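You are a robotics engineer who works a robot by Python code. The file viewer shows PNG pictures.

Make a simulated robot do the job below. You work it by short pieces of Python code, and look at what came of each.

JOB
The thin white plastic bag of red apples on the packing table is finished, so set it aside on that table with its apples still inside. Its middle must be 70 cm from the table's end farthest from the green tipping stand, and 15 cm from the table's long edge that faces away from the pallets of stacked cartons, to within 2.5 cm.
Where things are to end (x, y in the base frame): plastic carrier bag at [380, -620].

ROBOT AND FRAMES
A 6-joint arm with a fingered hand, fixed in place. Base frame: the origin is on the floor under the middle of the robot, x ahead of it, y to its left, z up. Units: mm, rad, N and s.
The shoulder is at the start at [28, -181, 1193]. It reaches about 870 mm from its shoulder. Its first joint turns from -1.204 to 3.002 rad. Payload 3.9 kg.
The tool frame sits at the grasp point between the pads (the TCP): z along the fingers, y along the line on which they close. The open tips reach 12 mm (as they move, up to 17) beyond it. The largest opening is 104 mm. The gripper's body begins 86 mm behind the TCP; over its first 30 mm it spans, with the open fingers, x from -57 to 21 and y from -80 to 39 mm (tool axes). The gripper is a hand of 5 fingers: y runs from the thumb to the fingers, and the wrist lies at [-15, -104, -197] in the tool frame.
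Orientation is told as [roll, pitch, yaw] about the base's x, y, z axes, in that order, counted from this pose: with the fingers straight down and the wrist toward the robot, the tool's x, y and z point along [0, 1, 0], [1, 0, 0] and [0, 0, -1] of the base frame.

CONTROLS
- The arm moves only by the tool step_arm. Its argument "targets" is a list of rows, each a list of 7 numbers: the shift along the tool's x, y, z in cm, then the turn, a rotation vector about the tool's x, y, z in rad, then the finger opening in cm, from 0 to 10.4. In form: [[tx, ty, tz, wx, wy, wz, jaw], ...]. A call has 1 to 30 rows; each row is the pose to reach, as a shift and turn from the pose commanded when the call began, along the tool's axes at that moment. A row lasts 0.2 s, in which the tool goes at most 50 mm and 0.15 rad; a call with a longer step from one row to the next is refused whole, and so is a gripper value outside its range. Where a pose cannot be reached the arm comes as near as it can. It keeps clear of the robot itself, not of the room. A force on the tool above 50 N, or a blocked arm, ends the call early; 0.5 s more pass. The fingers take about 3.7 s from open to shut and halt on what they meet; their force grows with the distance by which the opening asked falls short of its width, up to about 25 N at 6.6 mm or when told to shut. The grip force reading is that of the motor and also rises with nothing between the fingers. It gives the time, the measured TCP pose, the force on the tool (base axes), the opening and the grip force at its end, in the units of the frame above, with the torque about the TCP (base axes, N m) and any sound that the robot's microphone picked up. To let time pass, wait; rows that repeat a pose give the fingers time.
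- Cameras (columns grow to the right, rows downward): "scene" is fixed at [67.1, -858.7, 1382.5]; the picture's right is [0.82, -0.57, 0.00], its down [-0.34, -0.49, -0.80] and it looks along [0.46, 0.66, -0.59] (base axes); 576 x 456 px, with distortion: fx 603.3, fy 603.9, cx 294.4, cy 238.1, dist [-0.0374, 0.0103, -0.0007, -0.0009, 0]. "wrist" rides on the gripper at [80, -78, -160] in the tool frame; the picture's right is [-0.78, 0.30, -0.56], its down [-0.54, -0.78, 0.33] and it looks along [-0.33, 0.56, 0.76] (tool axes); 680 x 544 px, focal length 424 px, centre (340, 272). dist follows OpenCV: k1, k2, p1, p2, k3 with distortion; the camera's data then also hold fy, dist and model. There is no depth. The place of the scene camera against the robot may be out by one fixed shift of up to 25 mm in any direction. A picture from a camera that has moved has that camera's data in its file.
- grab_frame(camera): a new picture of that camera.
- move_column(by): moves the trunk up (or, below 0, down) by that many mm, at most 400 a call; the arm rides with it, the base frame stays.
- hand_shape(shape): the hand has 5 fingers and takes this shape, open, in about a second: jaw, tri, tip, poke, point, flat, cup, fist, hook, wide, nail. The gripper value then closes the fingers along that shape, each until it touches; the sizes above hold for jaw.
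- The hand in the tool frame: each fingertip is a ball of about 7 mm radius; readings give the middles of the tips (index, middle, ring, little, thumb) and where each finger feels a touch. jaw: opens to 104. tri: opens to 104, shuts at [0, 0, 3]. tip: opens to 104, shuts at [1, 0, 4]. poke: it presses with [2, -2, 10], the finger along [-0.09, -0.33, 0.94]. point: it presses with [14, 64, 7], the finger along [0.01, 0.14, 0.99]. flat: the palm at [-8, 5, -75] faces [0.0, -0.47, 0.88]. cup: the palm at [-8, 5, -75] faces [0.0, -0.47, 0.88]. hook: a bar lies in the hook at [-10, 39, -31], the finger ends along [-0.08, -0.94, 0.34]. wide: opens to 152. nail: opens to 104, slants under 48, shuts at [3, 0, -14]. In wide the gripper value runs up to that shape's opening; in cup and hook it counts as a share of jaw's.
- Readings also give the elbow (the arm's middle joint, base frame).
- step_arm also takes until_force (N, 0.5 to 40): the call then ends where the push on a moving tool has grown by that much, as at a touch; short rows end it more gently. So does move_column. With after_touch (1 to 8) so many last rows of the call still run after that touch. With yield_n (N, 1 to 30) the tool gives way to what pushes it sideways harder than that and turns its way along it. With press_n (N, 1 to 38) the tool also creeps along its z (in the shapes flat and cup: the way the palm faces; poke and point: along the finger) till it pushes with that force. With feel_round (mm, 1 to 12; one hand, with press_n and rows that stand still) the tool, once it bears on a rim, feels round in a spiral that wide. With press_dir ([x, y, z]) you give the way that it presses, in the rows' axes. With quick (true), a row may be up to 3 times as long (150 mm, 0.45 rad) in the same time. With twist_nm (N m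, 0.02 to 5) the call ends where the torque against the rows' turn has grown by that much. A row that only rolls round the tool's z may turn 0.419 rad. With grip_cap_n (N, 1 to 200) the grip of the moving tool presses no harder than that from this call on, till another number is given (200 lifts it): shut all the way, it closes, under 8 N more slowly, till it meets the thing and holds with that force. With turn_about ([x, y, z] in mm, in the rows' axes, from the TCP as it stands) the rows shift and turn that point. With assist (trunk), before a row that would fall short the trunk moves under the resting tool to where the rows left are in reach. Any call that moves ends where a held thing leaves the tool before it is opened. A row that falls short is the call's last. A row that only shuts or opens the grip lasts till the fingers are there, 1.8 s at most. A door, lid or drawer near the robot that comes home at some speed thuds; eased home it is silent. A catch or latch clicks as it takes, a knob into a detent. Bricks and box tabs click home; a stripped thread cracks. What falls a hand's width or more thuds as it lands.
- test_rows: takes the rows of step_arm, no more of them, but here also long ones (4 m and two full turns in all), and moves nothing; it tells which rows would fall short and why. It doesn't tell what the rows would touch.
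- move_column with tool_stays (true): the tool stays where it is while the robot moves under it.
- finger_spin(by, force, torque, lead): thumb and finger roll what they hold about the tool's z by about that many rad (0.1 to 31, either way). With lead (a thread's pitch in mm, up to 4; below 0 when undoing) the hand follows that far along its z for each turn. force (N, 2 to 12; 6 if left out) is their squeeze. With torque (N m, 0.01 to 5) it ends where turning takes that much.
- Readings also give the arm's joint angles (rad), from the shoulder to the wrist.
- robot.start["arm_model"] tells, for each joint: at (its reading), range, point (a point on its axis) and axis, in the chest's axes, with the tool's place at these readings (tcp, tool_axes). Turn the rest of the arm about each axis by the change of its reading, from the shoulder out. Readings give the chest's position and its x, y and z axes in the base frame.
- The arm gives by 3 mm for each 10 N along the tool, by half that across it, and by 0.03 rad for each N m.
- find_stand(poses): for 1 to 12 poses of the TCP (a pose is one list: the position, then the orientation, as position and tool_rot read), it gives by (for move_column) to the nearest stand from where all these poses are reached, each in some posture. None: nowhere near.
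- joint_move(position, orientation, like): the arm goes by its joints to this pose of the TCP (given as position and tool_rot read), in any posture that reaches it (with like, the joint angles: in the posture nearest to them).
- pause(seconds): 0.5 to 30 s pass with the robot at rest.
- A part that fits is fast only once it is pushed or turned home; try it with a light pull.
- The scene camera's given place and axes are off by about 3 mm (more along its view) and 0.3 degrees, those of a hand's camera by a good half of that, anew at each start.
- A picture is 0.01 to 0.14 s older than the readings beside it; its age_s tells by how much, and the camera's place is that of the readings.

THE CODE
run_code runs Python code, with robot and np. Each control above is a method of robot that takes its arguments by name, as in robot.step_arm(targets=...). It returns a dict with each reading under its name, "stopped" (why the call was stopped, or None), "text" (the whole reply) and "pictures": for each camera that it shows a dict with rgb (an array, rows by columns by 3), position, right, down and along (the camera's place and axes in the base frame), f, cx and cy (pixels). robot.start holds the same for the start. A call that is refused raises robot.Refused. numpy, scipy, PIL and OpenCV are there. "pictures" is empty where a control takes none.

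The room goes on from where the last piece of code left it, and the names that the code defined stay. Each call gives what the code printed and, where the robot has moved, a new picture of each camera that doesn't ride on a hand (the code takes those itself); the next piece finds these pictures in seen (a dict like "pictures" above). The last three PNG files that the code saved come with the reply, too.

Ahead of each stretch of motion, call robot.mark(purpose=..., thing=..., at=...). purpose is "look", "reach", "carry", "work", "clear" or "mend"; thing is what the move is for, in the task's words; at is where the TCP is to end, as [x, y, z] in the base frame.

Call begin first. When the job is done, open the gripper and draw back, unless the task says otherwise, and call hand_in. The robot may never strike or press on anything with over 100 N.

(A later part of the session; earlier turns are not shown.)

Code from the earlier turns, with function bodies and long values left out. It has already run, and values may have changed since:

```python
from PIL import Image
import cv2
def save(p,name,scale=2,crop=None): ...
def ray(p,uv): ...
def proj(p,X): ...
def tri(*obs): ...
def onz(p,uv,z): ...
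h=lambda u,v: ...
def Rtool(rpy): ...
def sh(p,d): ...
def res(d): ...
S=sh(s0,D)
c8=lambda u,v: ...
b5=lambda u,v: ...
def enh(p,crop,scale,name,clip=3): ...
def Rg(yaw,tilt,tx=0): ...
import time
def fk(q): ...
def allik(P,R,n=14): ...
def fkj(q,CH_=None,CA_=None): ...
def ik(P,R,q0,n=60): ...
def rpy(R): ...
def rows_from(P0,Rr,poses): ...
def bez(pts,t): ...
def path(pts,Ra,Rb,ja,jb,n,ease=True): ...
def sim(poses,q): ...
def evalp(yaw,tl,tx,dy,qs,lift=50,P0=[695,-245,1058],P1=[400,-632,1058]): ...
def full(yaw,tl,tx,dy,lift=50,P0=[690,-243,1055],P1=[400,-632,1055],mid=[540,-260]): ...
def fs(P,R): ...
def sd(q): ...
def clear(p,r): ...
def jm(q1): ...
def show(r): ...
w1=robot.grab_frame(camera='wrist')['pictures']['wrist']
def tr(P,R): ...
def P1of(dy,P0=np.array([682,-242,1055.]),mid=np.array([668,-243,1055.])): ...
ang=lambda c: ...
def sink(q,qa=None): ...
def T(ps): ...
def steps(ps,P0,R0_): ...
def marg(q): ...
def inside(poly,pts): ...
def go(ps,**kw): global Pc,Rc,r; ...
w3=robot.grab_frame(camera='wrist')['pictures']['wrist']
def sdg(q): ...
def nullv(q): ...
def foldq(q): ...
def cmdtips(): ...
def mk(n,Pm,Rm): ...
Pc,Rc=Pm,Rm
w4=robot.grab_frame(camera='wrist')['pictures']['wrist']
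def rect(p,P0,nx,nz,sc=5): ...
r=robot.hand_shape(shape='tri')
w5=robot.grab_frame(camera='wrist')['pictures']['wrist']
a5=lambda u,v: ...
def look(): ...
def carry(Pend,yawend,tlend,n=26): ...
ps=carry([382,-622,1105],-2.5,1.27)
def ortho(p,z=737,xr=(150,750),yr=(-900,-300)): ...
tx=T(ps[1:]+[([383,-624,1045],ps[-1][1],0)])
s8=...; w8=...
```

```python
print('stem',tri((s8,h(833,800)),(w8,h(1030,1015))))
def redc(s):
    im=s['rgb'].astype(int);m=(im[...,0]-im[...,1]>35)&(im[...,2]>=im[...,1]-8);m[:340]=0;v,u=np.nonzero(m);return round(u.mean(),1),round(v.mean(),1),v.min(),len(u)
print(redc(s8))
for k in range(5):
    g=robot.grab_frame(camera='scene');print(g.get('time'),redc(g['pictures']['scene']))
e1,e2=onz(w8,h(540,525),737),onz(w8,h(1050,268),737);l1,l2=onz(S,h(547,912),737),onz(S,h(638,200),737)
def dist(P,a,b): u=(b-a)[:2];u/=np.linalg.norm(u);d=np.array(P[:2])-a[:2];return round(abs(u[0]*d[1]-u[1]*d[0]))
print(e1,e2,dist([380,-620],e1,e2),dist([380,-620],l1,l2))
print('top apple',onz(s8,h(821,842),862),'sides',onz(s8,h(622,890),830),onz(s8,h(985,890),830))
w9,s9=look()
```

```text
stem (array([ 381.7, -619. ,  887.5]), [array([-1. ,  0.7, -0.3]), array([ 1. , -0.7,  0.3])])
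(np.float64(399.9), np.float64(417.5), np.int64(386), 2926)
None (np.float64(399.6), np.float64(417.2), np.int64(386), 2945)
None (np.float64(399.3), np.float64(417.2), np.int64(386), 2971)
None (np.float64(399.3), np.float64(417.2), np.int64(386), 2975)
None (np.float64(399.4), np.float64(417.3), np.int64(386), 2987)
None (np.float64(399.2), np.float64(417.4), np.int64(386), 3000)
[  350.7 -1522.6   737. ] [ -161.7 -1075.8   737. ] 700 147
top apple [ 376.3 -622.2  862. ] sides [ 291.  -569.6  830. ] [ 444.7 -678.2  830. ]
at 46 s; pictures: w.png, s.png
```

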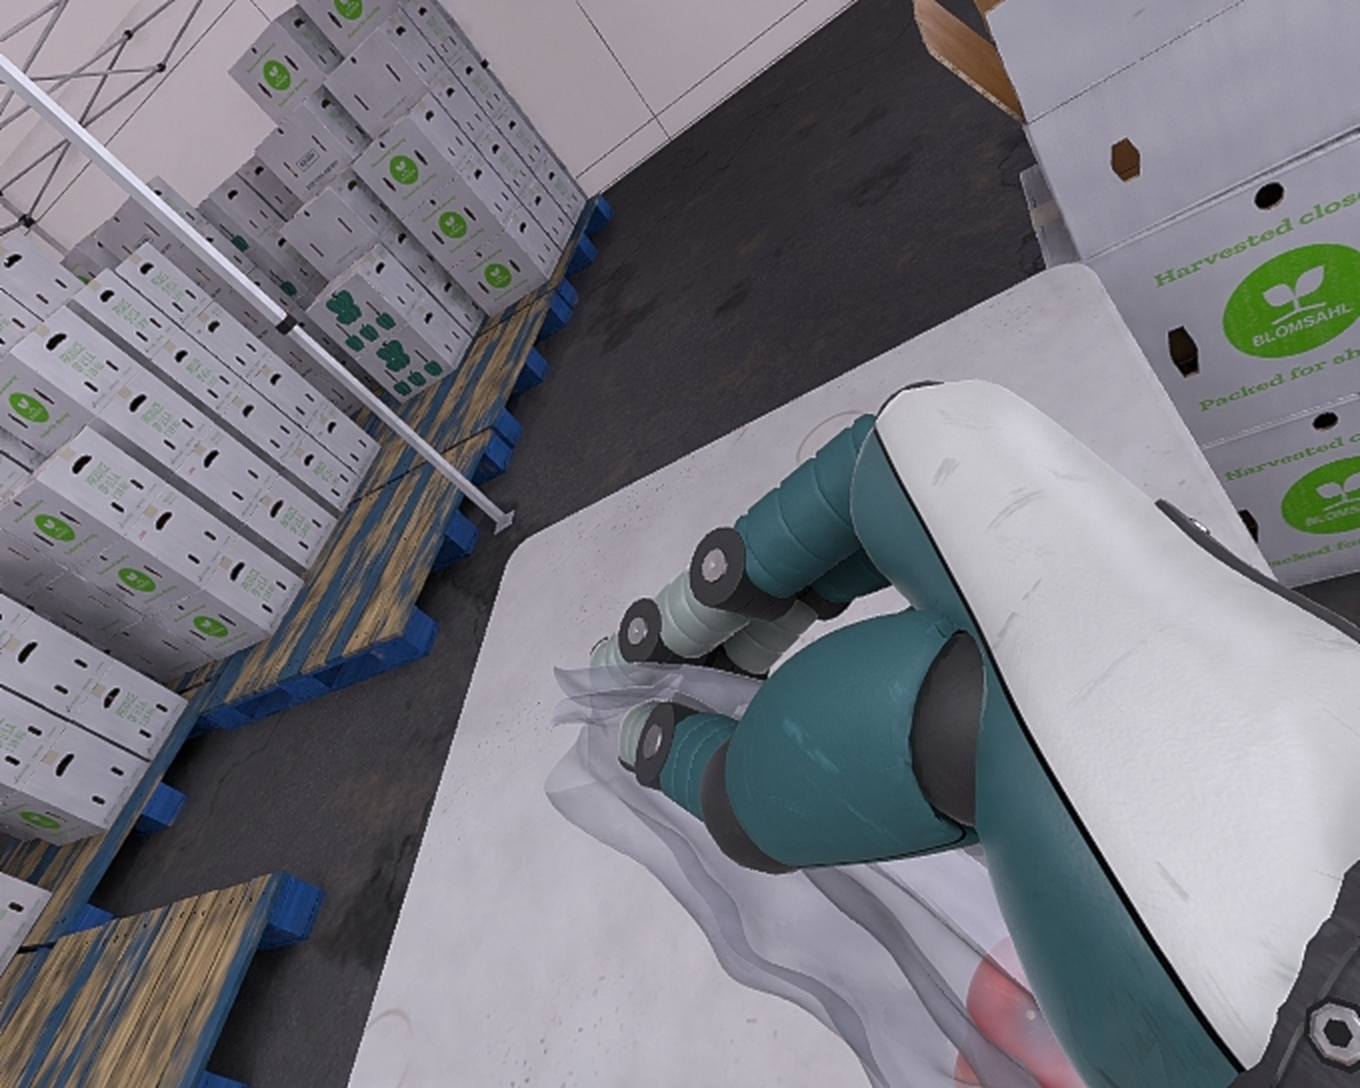

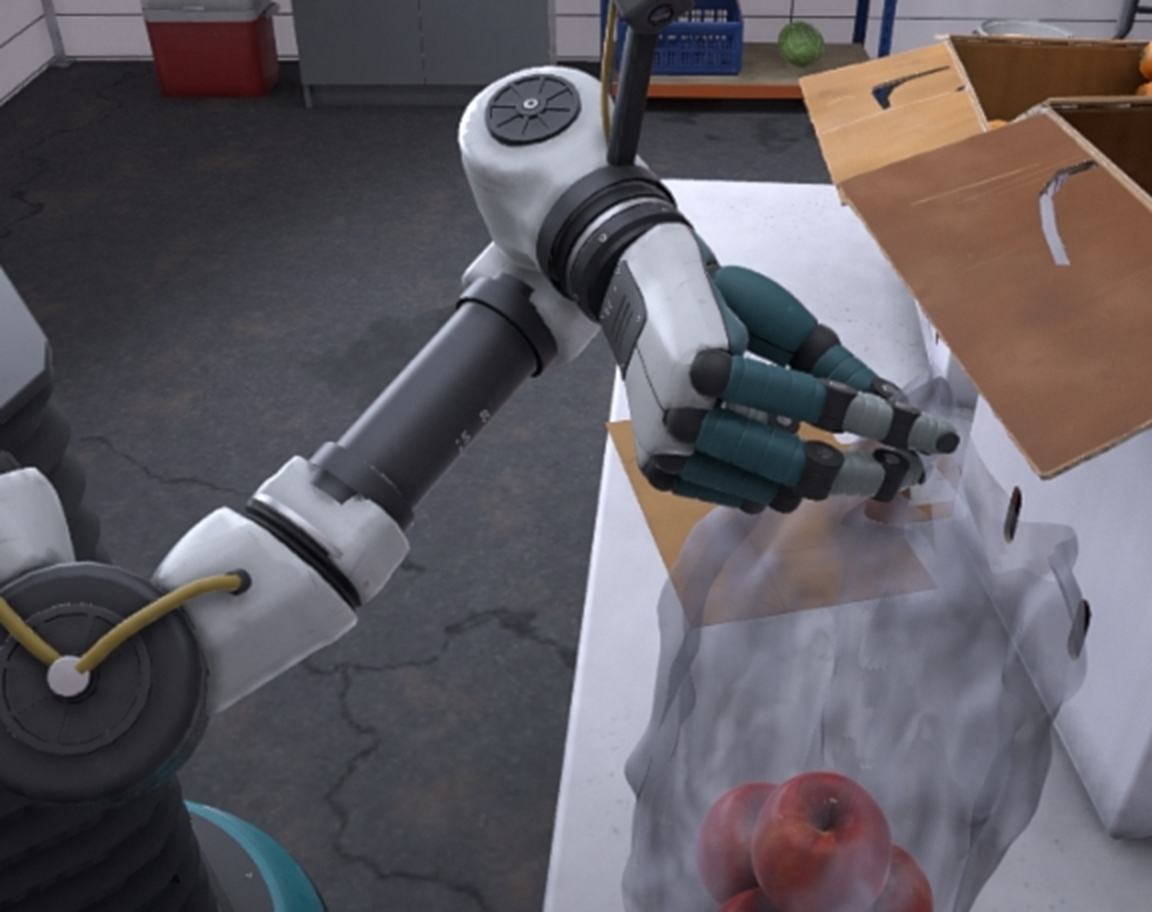

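```python
robot.mark(purpose='carry',thing='plastic carrier bag',at=[384,-625,1052])
go(path([Pc,[382,-623,1075],[384,-625,1052]],Rc,Rc,0,0,9));w10,s10=look()
```

```text
{'stopped': None, 'time': 49.0, 'position': [383.7, -624.4, 1051.3], 'tool_rot': [1.274, -0.004, -2.555], 'ft_force': [0.7, 0.2, -0.4], 'wrist_torque': [-0.03, 0.01, 0.02], 'gripper_width': 0.0, 'finger_force': 24.8, 'shape': 'tri', 'fingertips': [[12.1, 4.6, 5.1], [-8.7, -2.8, 0.8], [-24.6, -4.2, -64.7], [-36.9, -4.7, -69.4], [0.6, -6.6, 1.4]], 'joint angles': [0.182, 0.819, 0.0, 1.827, -0.56, -1.895, 2.728], 'elbow': [84.4, -421.3, 972.1], "joints allow a turn about the tool's z of": [0.349, -1.047], 'trunk travel left (down, up)': [-299.0, 158.0], 'chest position': [-11.1, -4.8, 1195.4]}
at 49 s; pictures: scene, w.png, s.png
```

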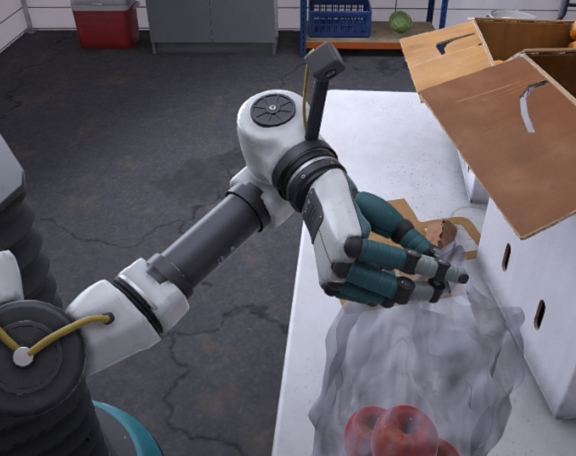

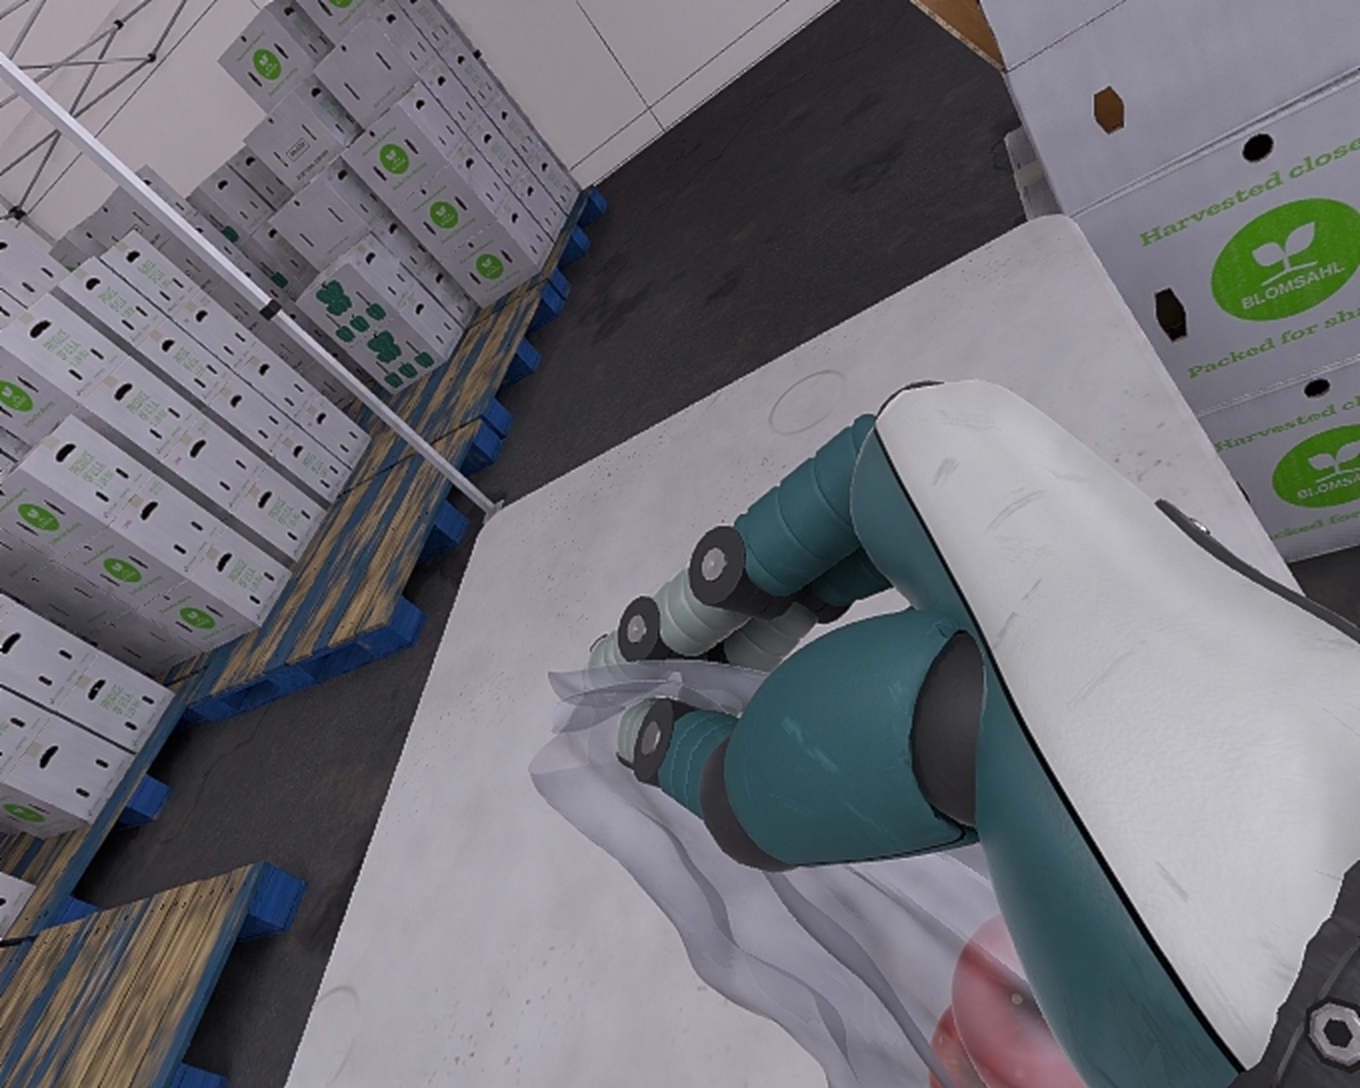

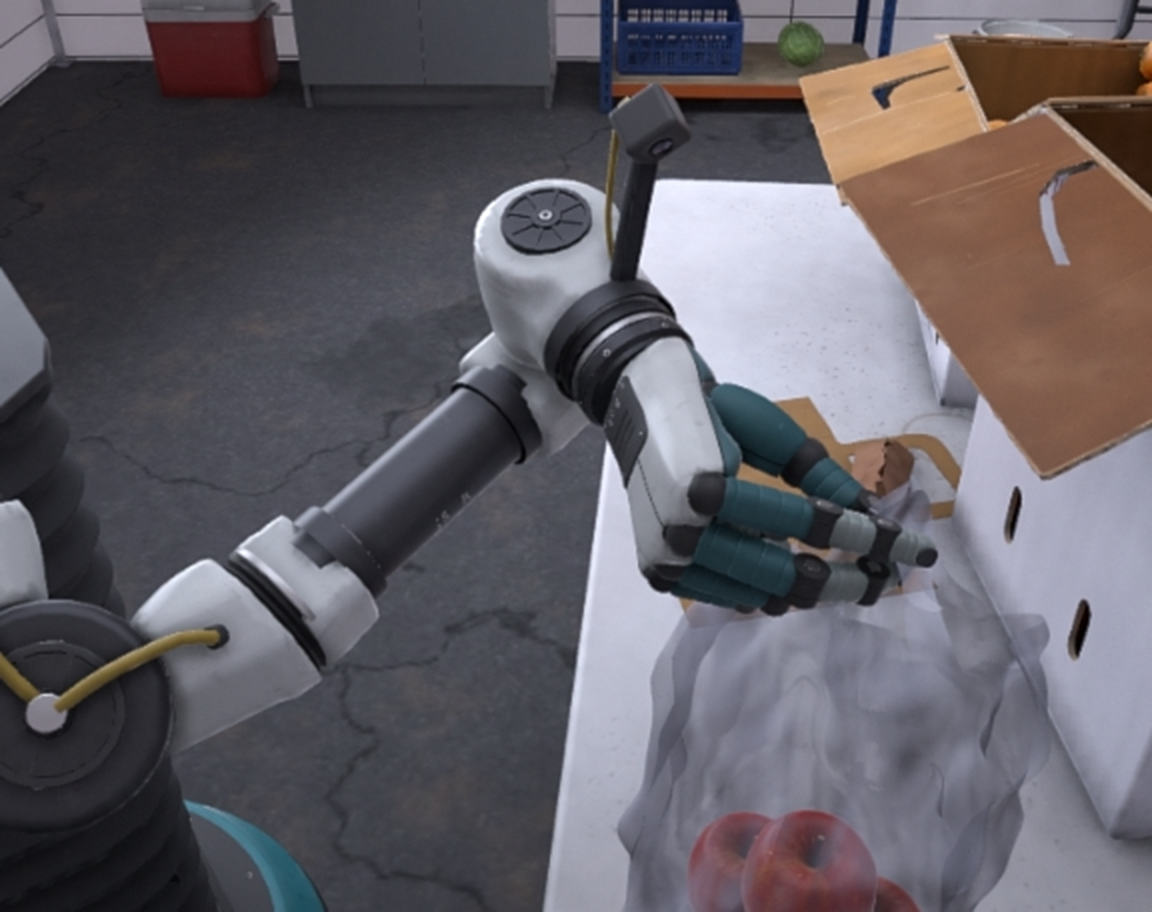

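```python
X=tri((s10,h(821,839)),(w10,h(1017,999)));print('stem',X)
print('top apple',onz(s10,h(809,878),832),'sides',onz(s10,h(620,830),870),onz(s10,h(1018,830),870))
if np.linalg.norm(X[0][:2]-[380,-620])<12:
    robot.mark(purpose='clear',thing='plastic carrier bag',at=[340,-520,1120])
    go([(Pc,Rc,9.5),(Pc,Rc,9.5)]);w11,s11=look();enh(w11,(220,200,480,440),5,'a.png')
```

```text
stem (array([ 382.1, -616.1,  853. ]), [array([-0.9,  0.6, -0.3]), array([ 0.9, -0.6,  0.3])])
top apple [ 374.  -620.8  832. ] sides [ 293.9 -562.7  870. ] [ 457.5 -678.3  870. ]
{'stopped': None, 'time': 50.7, 'position': [384.1, -622.8, 1050.6], 'tool_rot': [1.281, 0.001, -2.554], 'ft_force': [0.7, -0.5, 0.4], 'mean force': [-0.14, 0.18, 0.0], 'wrist_torque': [-0.01, 0.0, 0.01], 'gripper_width': 93.4, 'finger_force': 0.2, 'shape': 'tri', 'fingertips': [[9.5, 55.3, 4.7], [-8.3, 53.8, 3.9], [-25.0, -7.2, -54.9], [-35.9, -7.8, -62.3], [0.2, -56.7, 2.6]], 'joint angles': [0.18, 0.817, 0.0, 1.826, -0.565, -1.89, 2.737], 'elbow': [83.6, -422.4, 974.3], "joints allow a turn about the tool's z of": [0.349, -1.047], 'trunk travel left (down, up)': [-299.0, 158.0], 'chest position': [-11.2, -4.7, 1195.4]}
at 51 s; pictures: scene, w.png, s.png, a.png
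```

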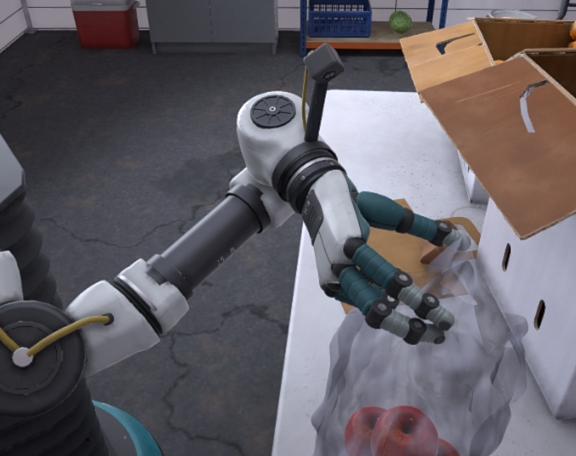

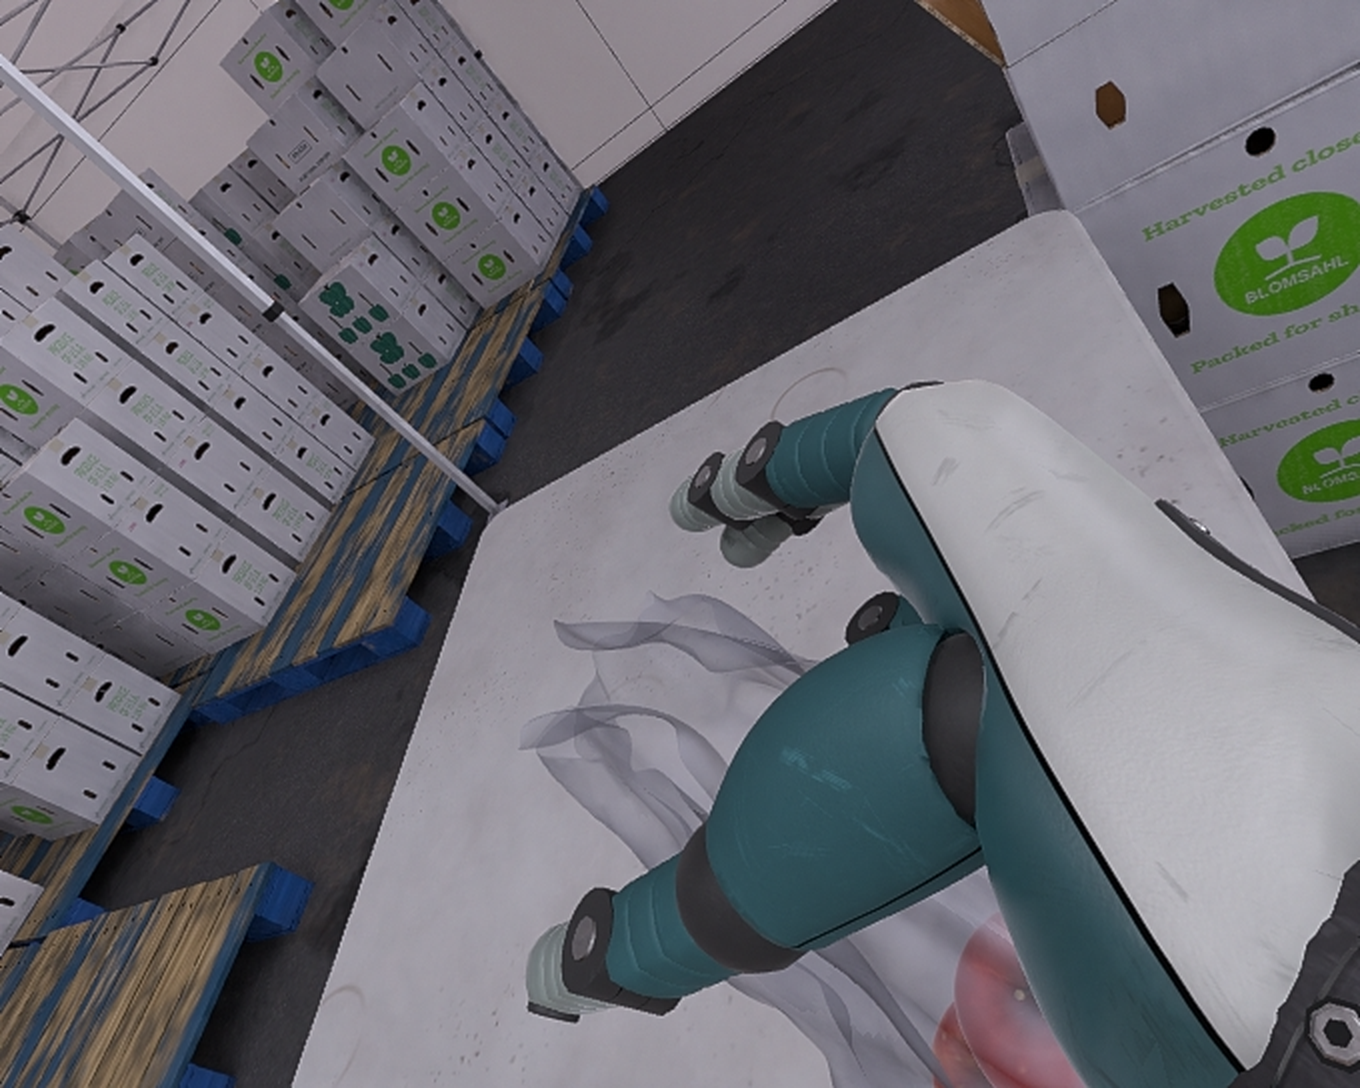

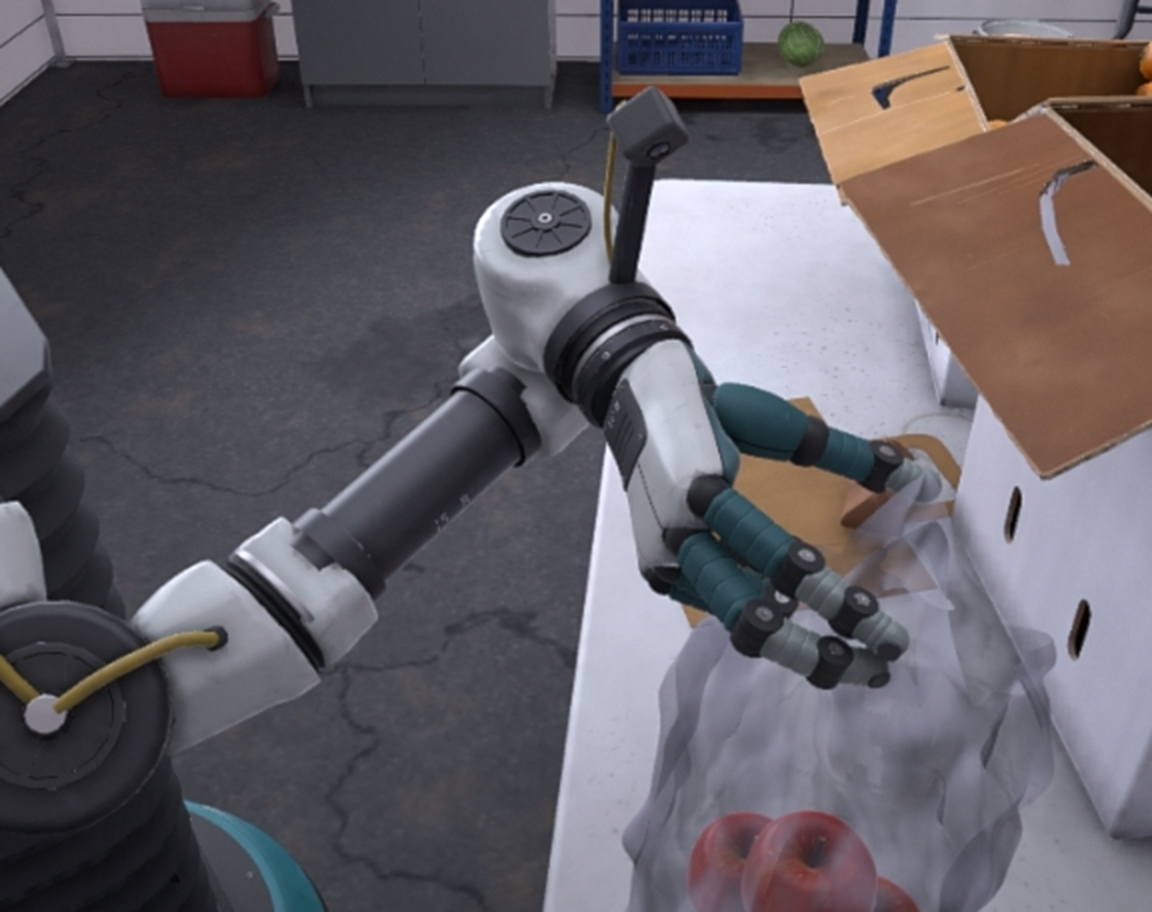

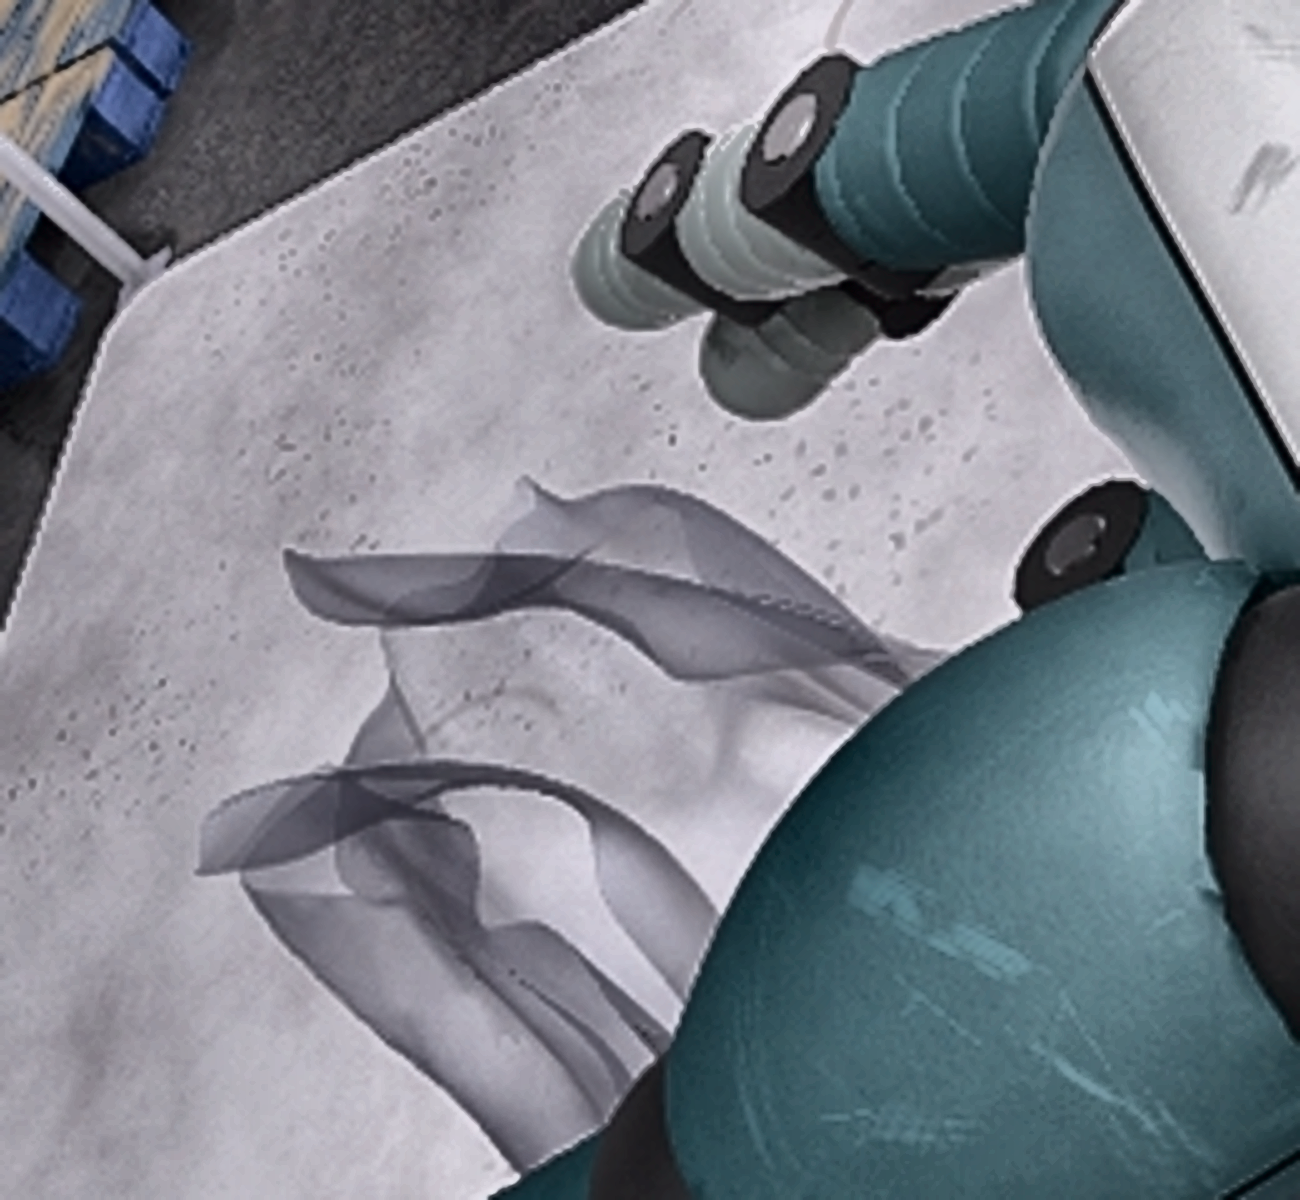

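```python
ps=path([Pc,[368,-590,1140],[400,-480,1160]],Rc,Rg(-2.55,1.35),9.5,10.4,7)
q=sim(ps,np.array(r['joint angles']));tx=T(ps);print(tx,steps(ps,Pc,Rc),[round(clear(p[0],p[1])) for p in ps])
if tx.startswith('every'):
    robot.mark(purpose='clear',thing='plastic carrier bag',at=[400,-480,1160])
    go(ps);w12,s12=look()
```

```text
[ 381. -617. 1069.] [ 0.19  0.84  0.    1.86 -0.54 -1.92  2.72] 0.0 [  83. -429.  978.]
[ 379. -604. 1091.] [ 0.23  0.83  0.    1.9  -0.58 -1.96  2.65] 0.0 [  94. -425.  977.]
[ 379. -584. 1113.] [ 0.31  0.76  0.    1.94 -0.68 -1.98  2.53] 0.0 [ 114. -410.  968.]
[ 382. -558. 1132.] [ 0.4   0.65  0.    1.96 -0.83 -1.98  2.39] 0.0 [ 142. -383.  955.]
[ 387. -529. 1146.] [ 0.49  0.52  0.    1.96 -0.99 -1.94  2.26] 0.0 [ 172. -347.  944.]
[ 394. -501. 1155.] [ 0.55  0.4   0.    1.96 -1.13 -1.9   2.18] 0.0 [ 196. -309.  937.]
[ 400. -480. 1160.] [ 0.59  0.3   0.    1.95 -1.22 -1.86  2.14] 0.0 [ 210. -280.  934.]
every row is in reach (np.float64(32.7186705039442), 0.012448979591836726) [82, 94, 107, 121, 131, 139, 143]
{'stopped': None, 'time': 52.8, 'position': [401.1, -477.1, 1158.9], 'tool_rot': [1.342, -0.004, -2.555], 'ft_force': [0.3, -0.3, 0.2], 'wrist_torque': [0.01, 0.02, -0.01], 'gripper_width': 103.3, 'finger_force': 0.0, 'shape': 'tri', 'fingertips': [[9.1, 57.3, 2.7], [-8.3, 58.8, 4.0], [-25.0, -7.2, -54.9], [-35.9, -7.8, -62.3], [0.0, -60.0, 1.2]], 'joint angles': [0.602, 0.284, 0.0, 1.948, -1.25, -1.855, 2.122], 'elbow': [214.2, -270.4, 933.9], "joints allow a turn about the tool's z of": [0.175, -1.571], 'trunk travel left (down, up)': [-299.0, 158.0], 'chest position': [-11.2, -2.0, 1193.1]}
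at 53 s; pictures: scene, w.png, s.png
```

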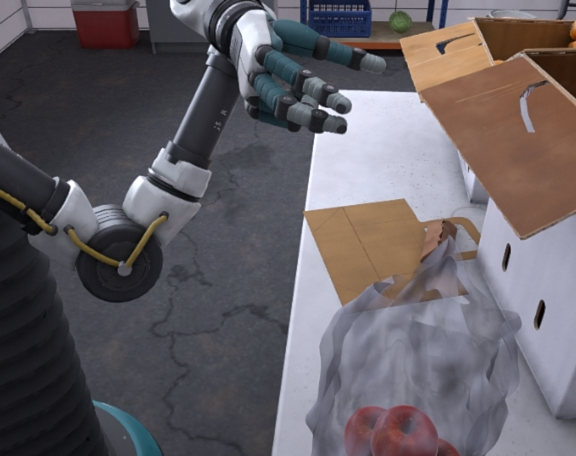

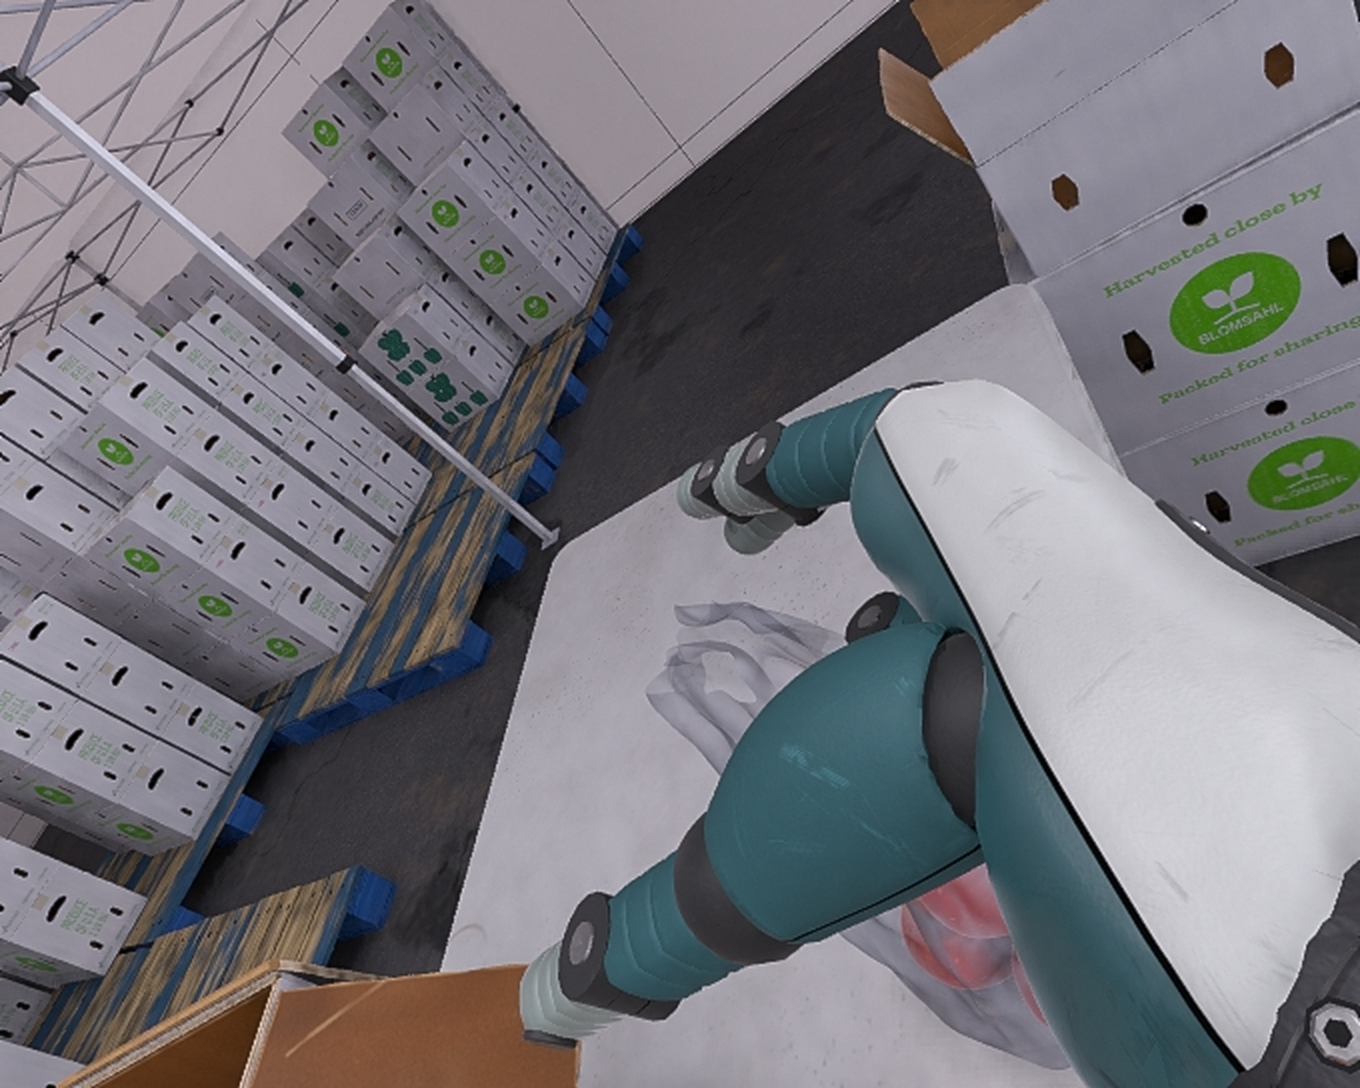

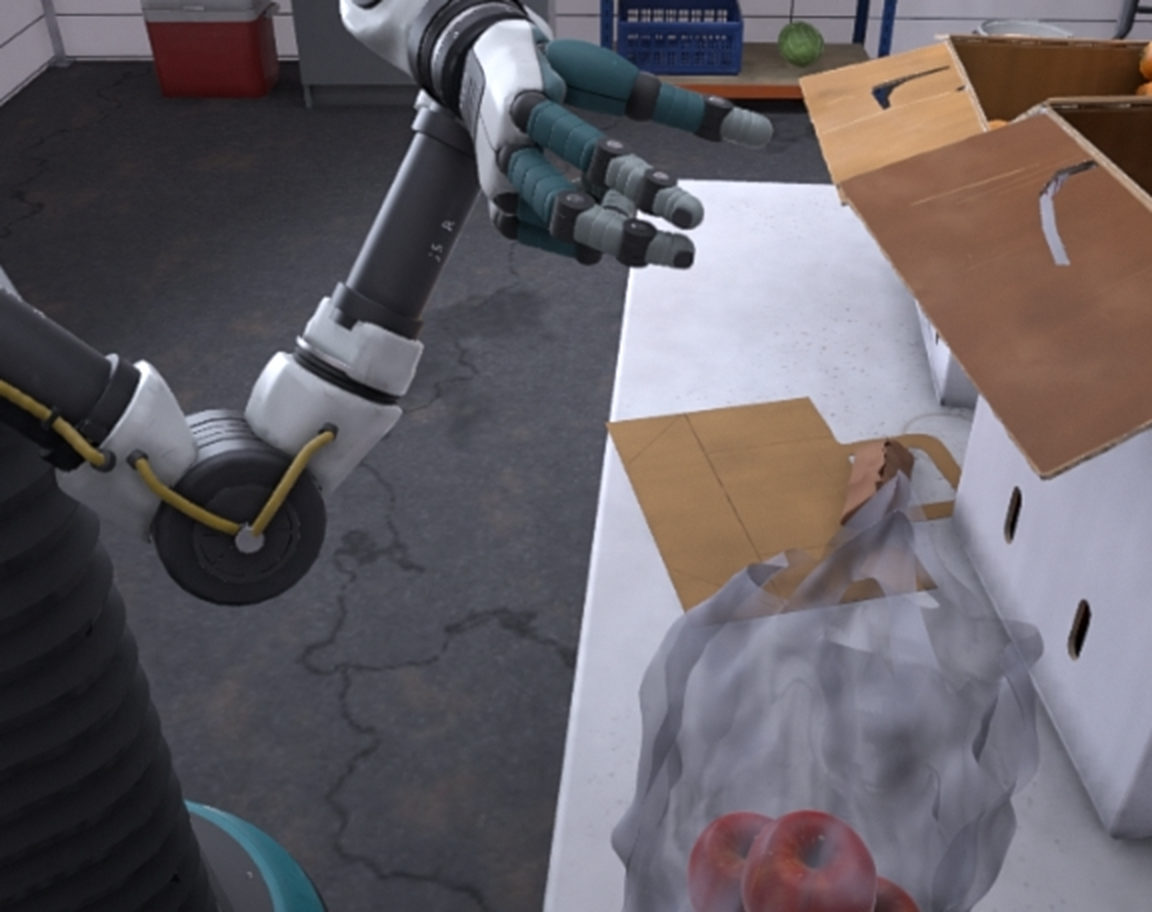

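```python
time.sleep(3.5)
w13,s13=look();print(redc(s12),redc(s13))
print('top apple',onz(s13,h(809,878),822),'far apple',tri((s13,h(745,871)),(w13,h(955,935))))
print('handles',tri((s13,h(903,472)),(w13,h(672,652))))
print('body mid',(onz(s13,h(613,850),850)+onz(s13,h(1012,850),850))/2)
im=cv2.resize(s13['rgb'],None,fx=2,fy=2,interpolation=cv2.INTER_CUBIC);iw=cv2.resize(w13['rgb'],None,fx=2,fy=2,interpolation=cv2.INTER_CUBIC)
for I,p in((im,s13),(iw,w13)):
    for z,rad in((770,90),(850,90),(1070,25)):
        a=np.linspace(0,6.283,50);cv2.polylines(I,[(proj(p,np.c_[380+rad*np.cos(a),-620+rad*np.sin(a),np.full(50,z)])*2).astype(np.int32)],True,(0,255,0),1)
Image.fromarray(im).save('s.png');Image.fromarray(iw).save('w.png')
```

```text
(np.float64(392.6), np.float64(430.8), np.int64(405), 2628) (np.float64(392.8), np.float64(431.0), np.int64(405), 2643)
top apple [ 379.7 -616.3  822. ] far apple (array([ 389.3, -593.8,  809.8]), [array([ 24. , -10.3,   7.6]), array([-24. ,  10.3,  -7.6])])
handles (array([ 395.4, -612. , 1078. ]), [array([-1.5,  0.7, -1.1]), array([ 1.5, -0.7,  1.1])])
body mid [ 376.8  -617.95  850.  ]
at 54 s; pictures: s.png, w.png
```

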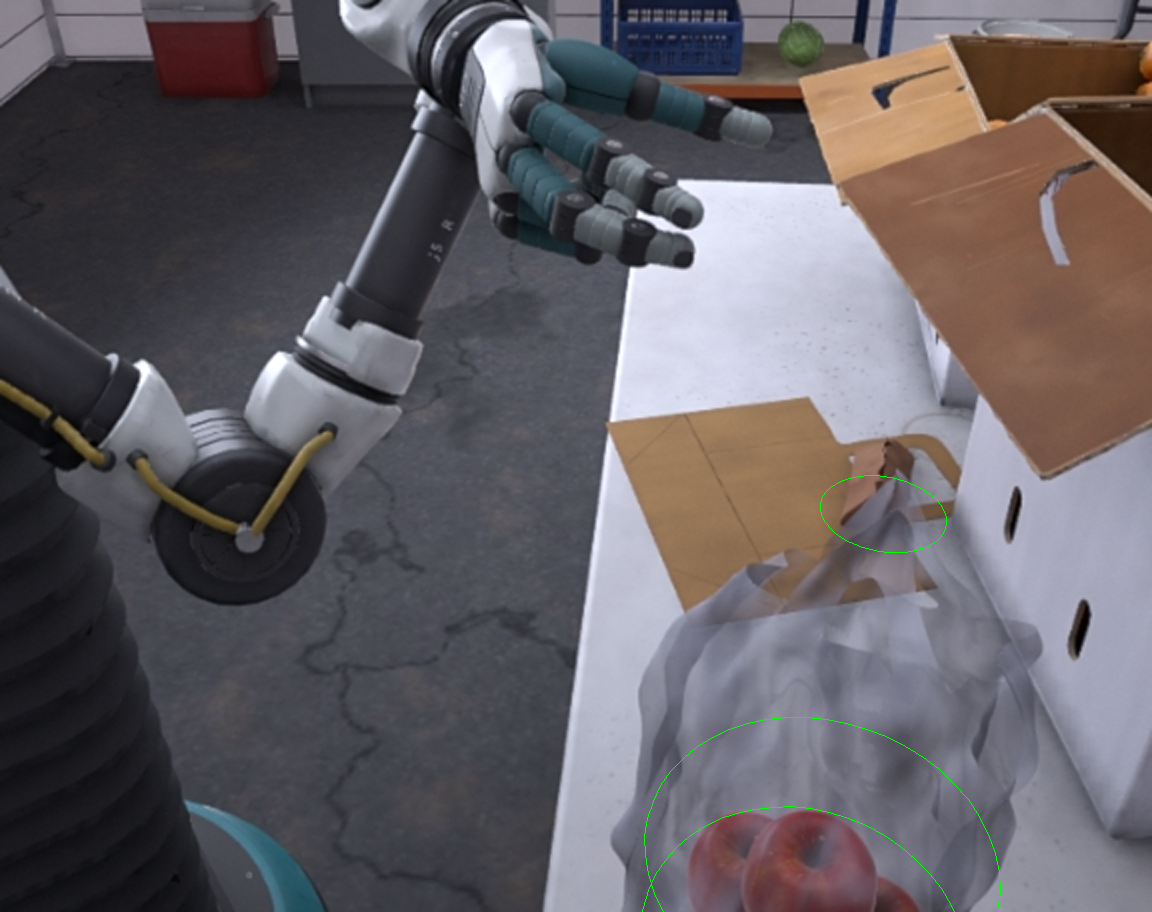

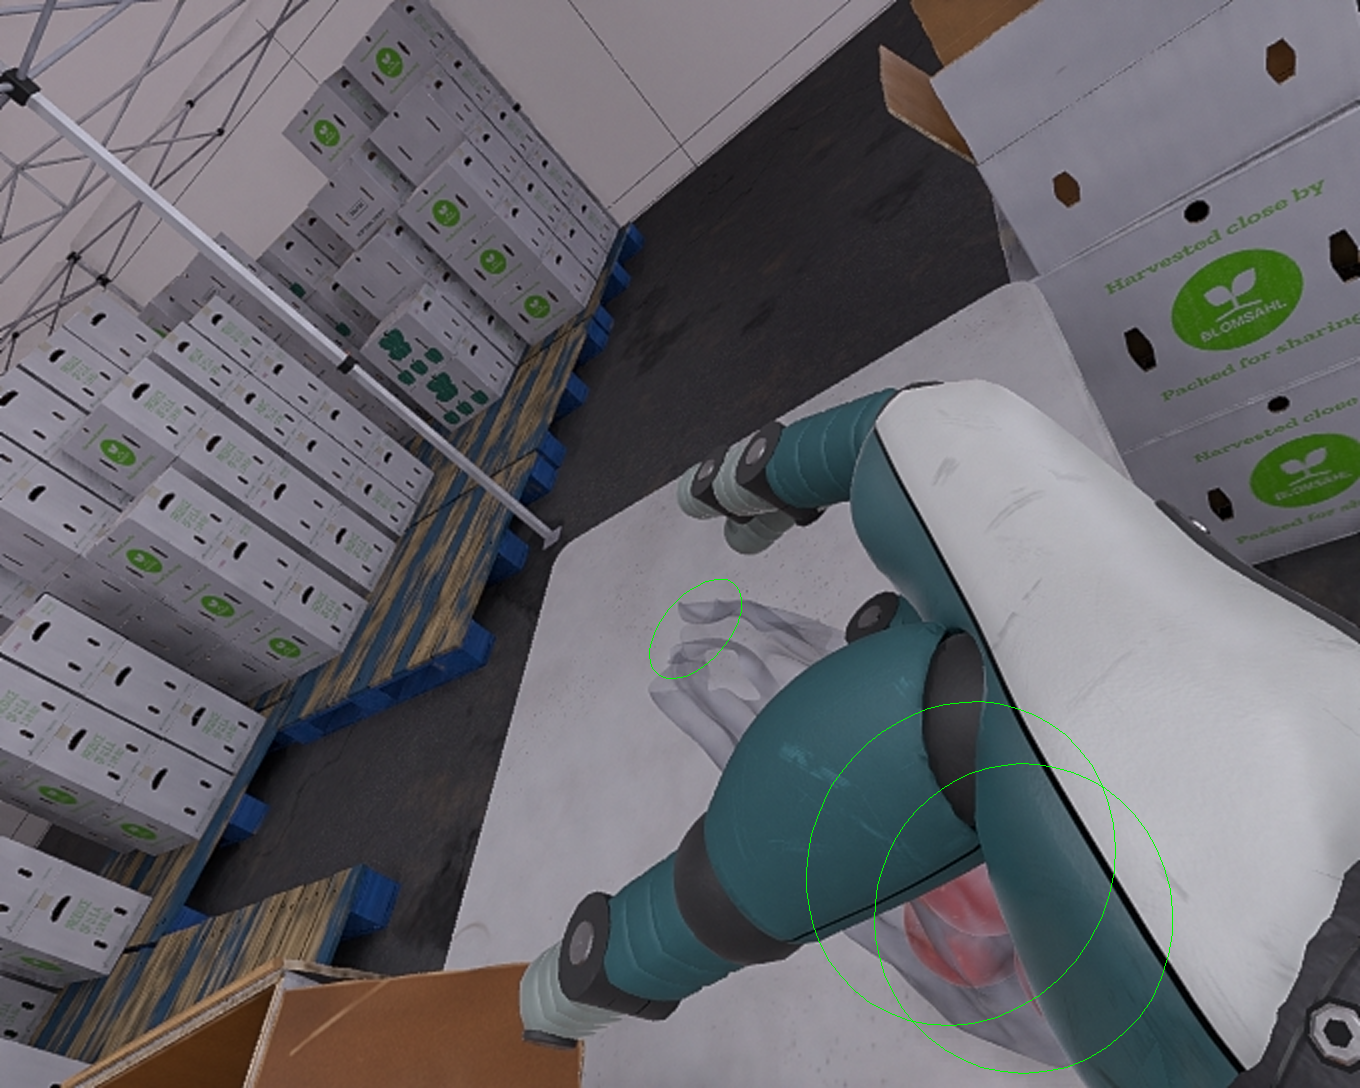

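Request:
hand_in()

```text
Handed in.
```

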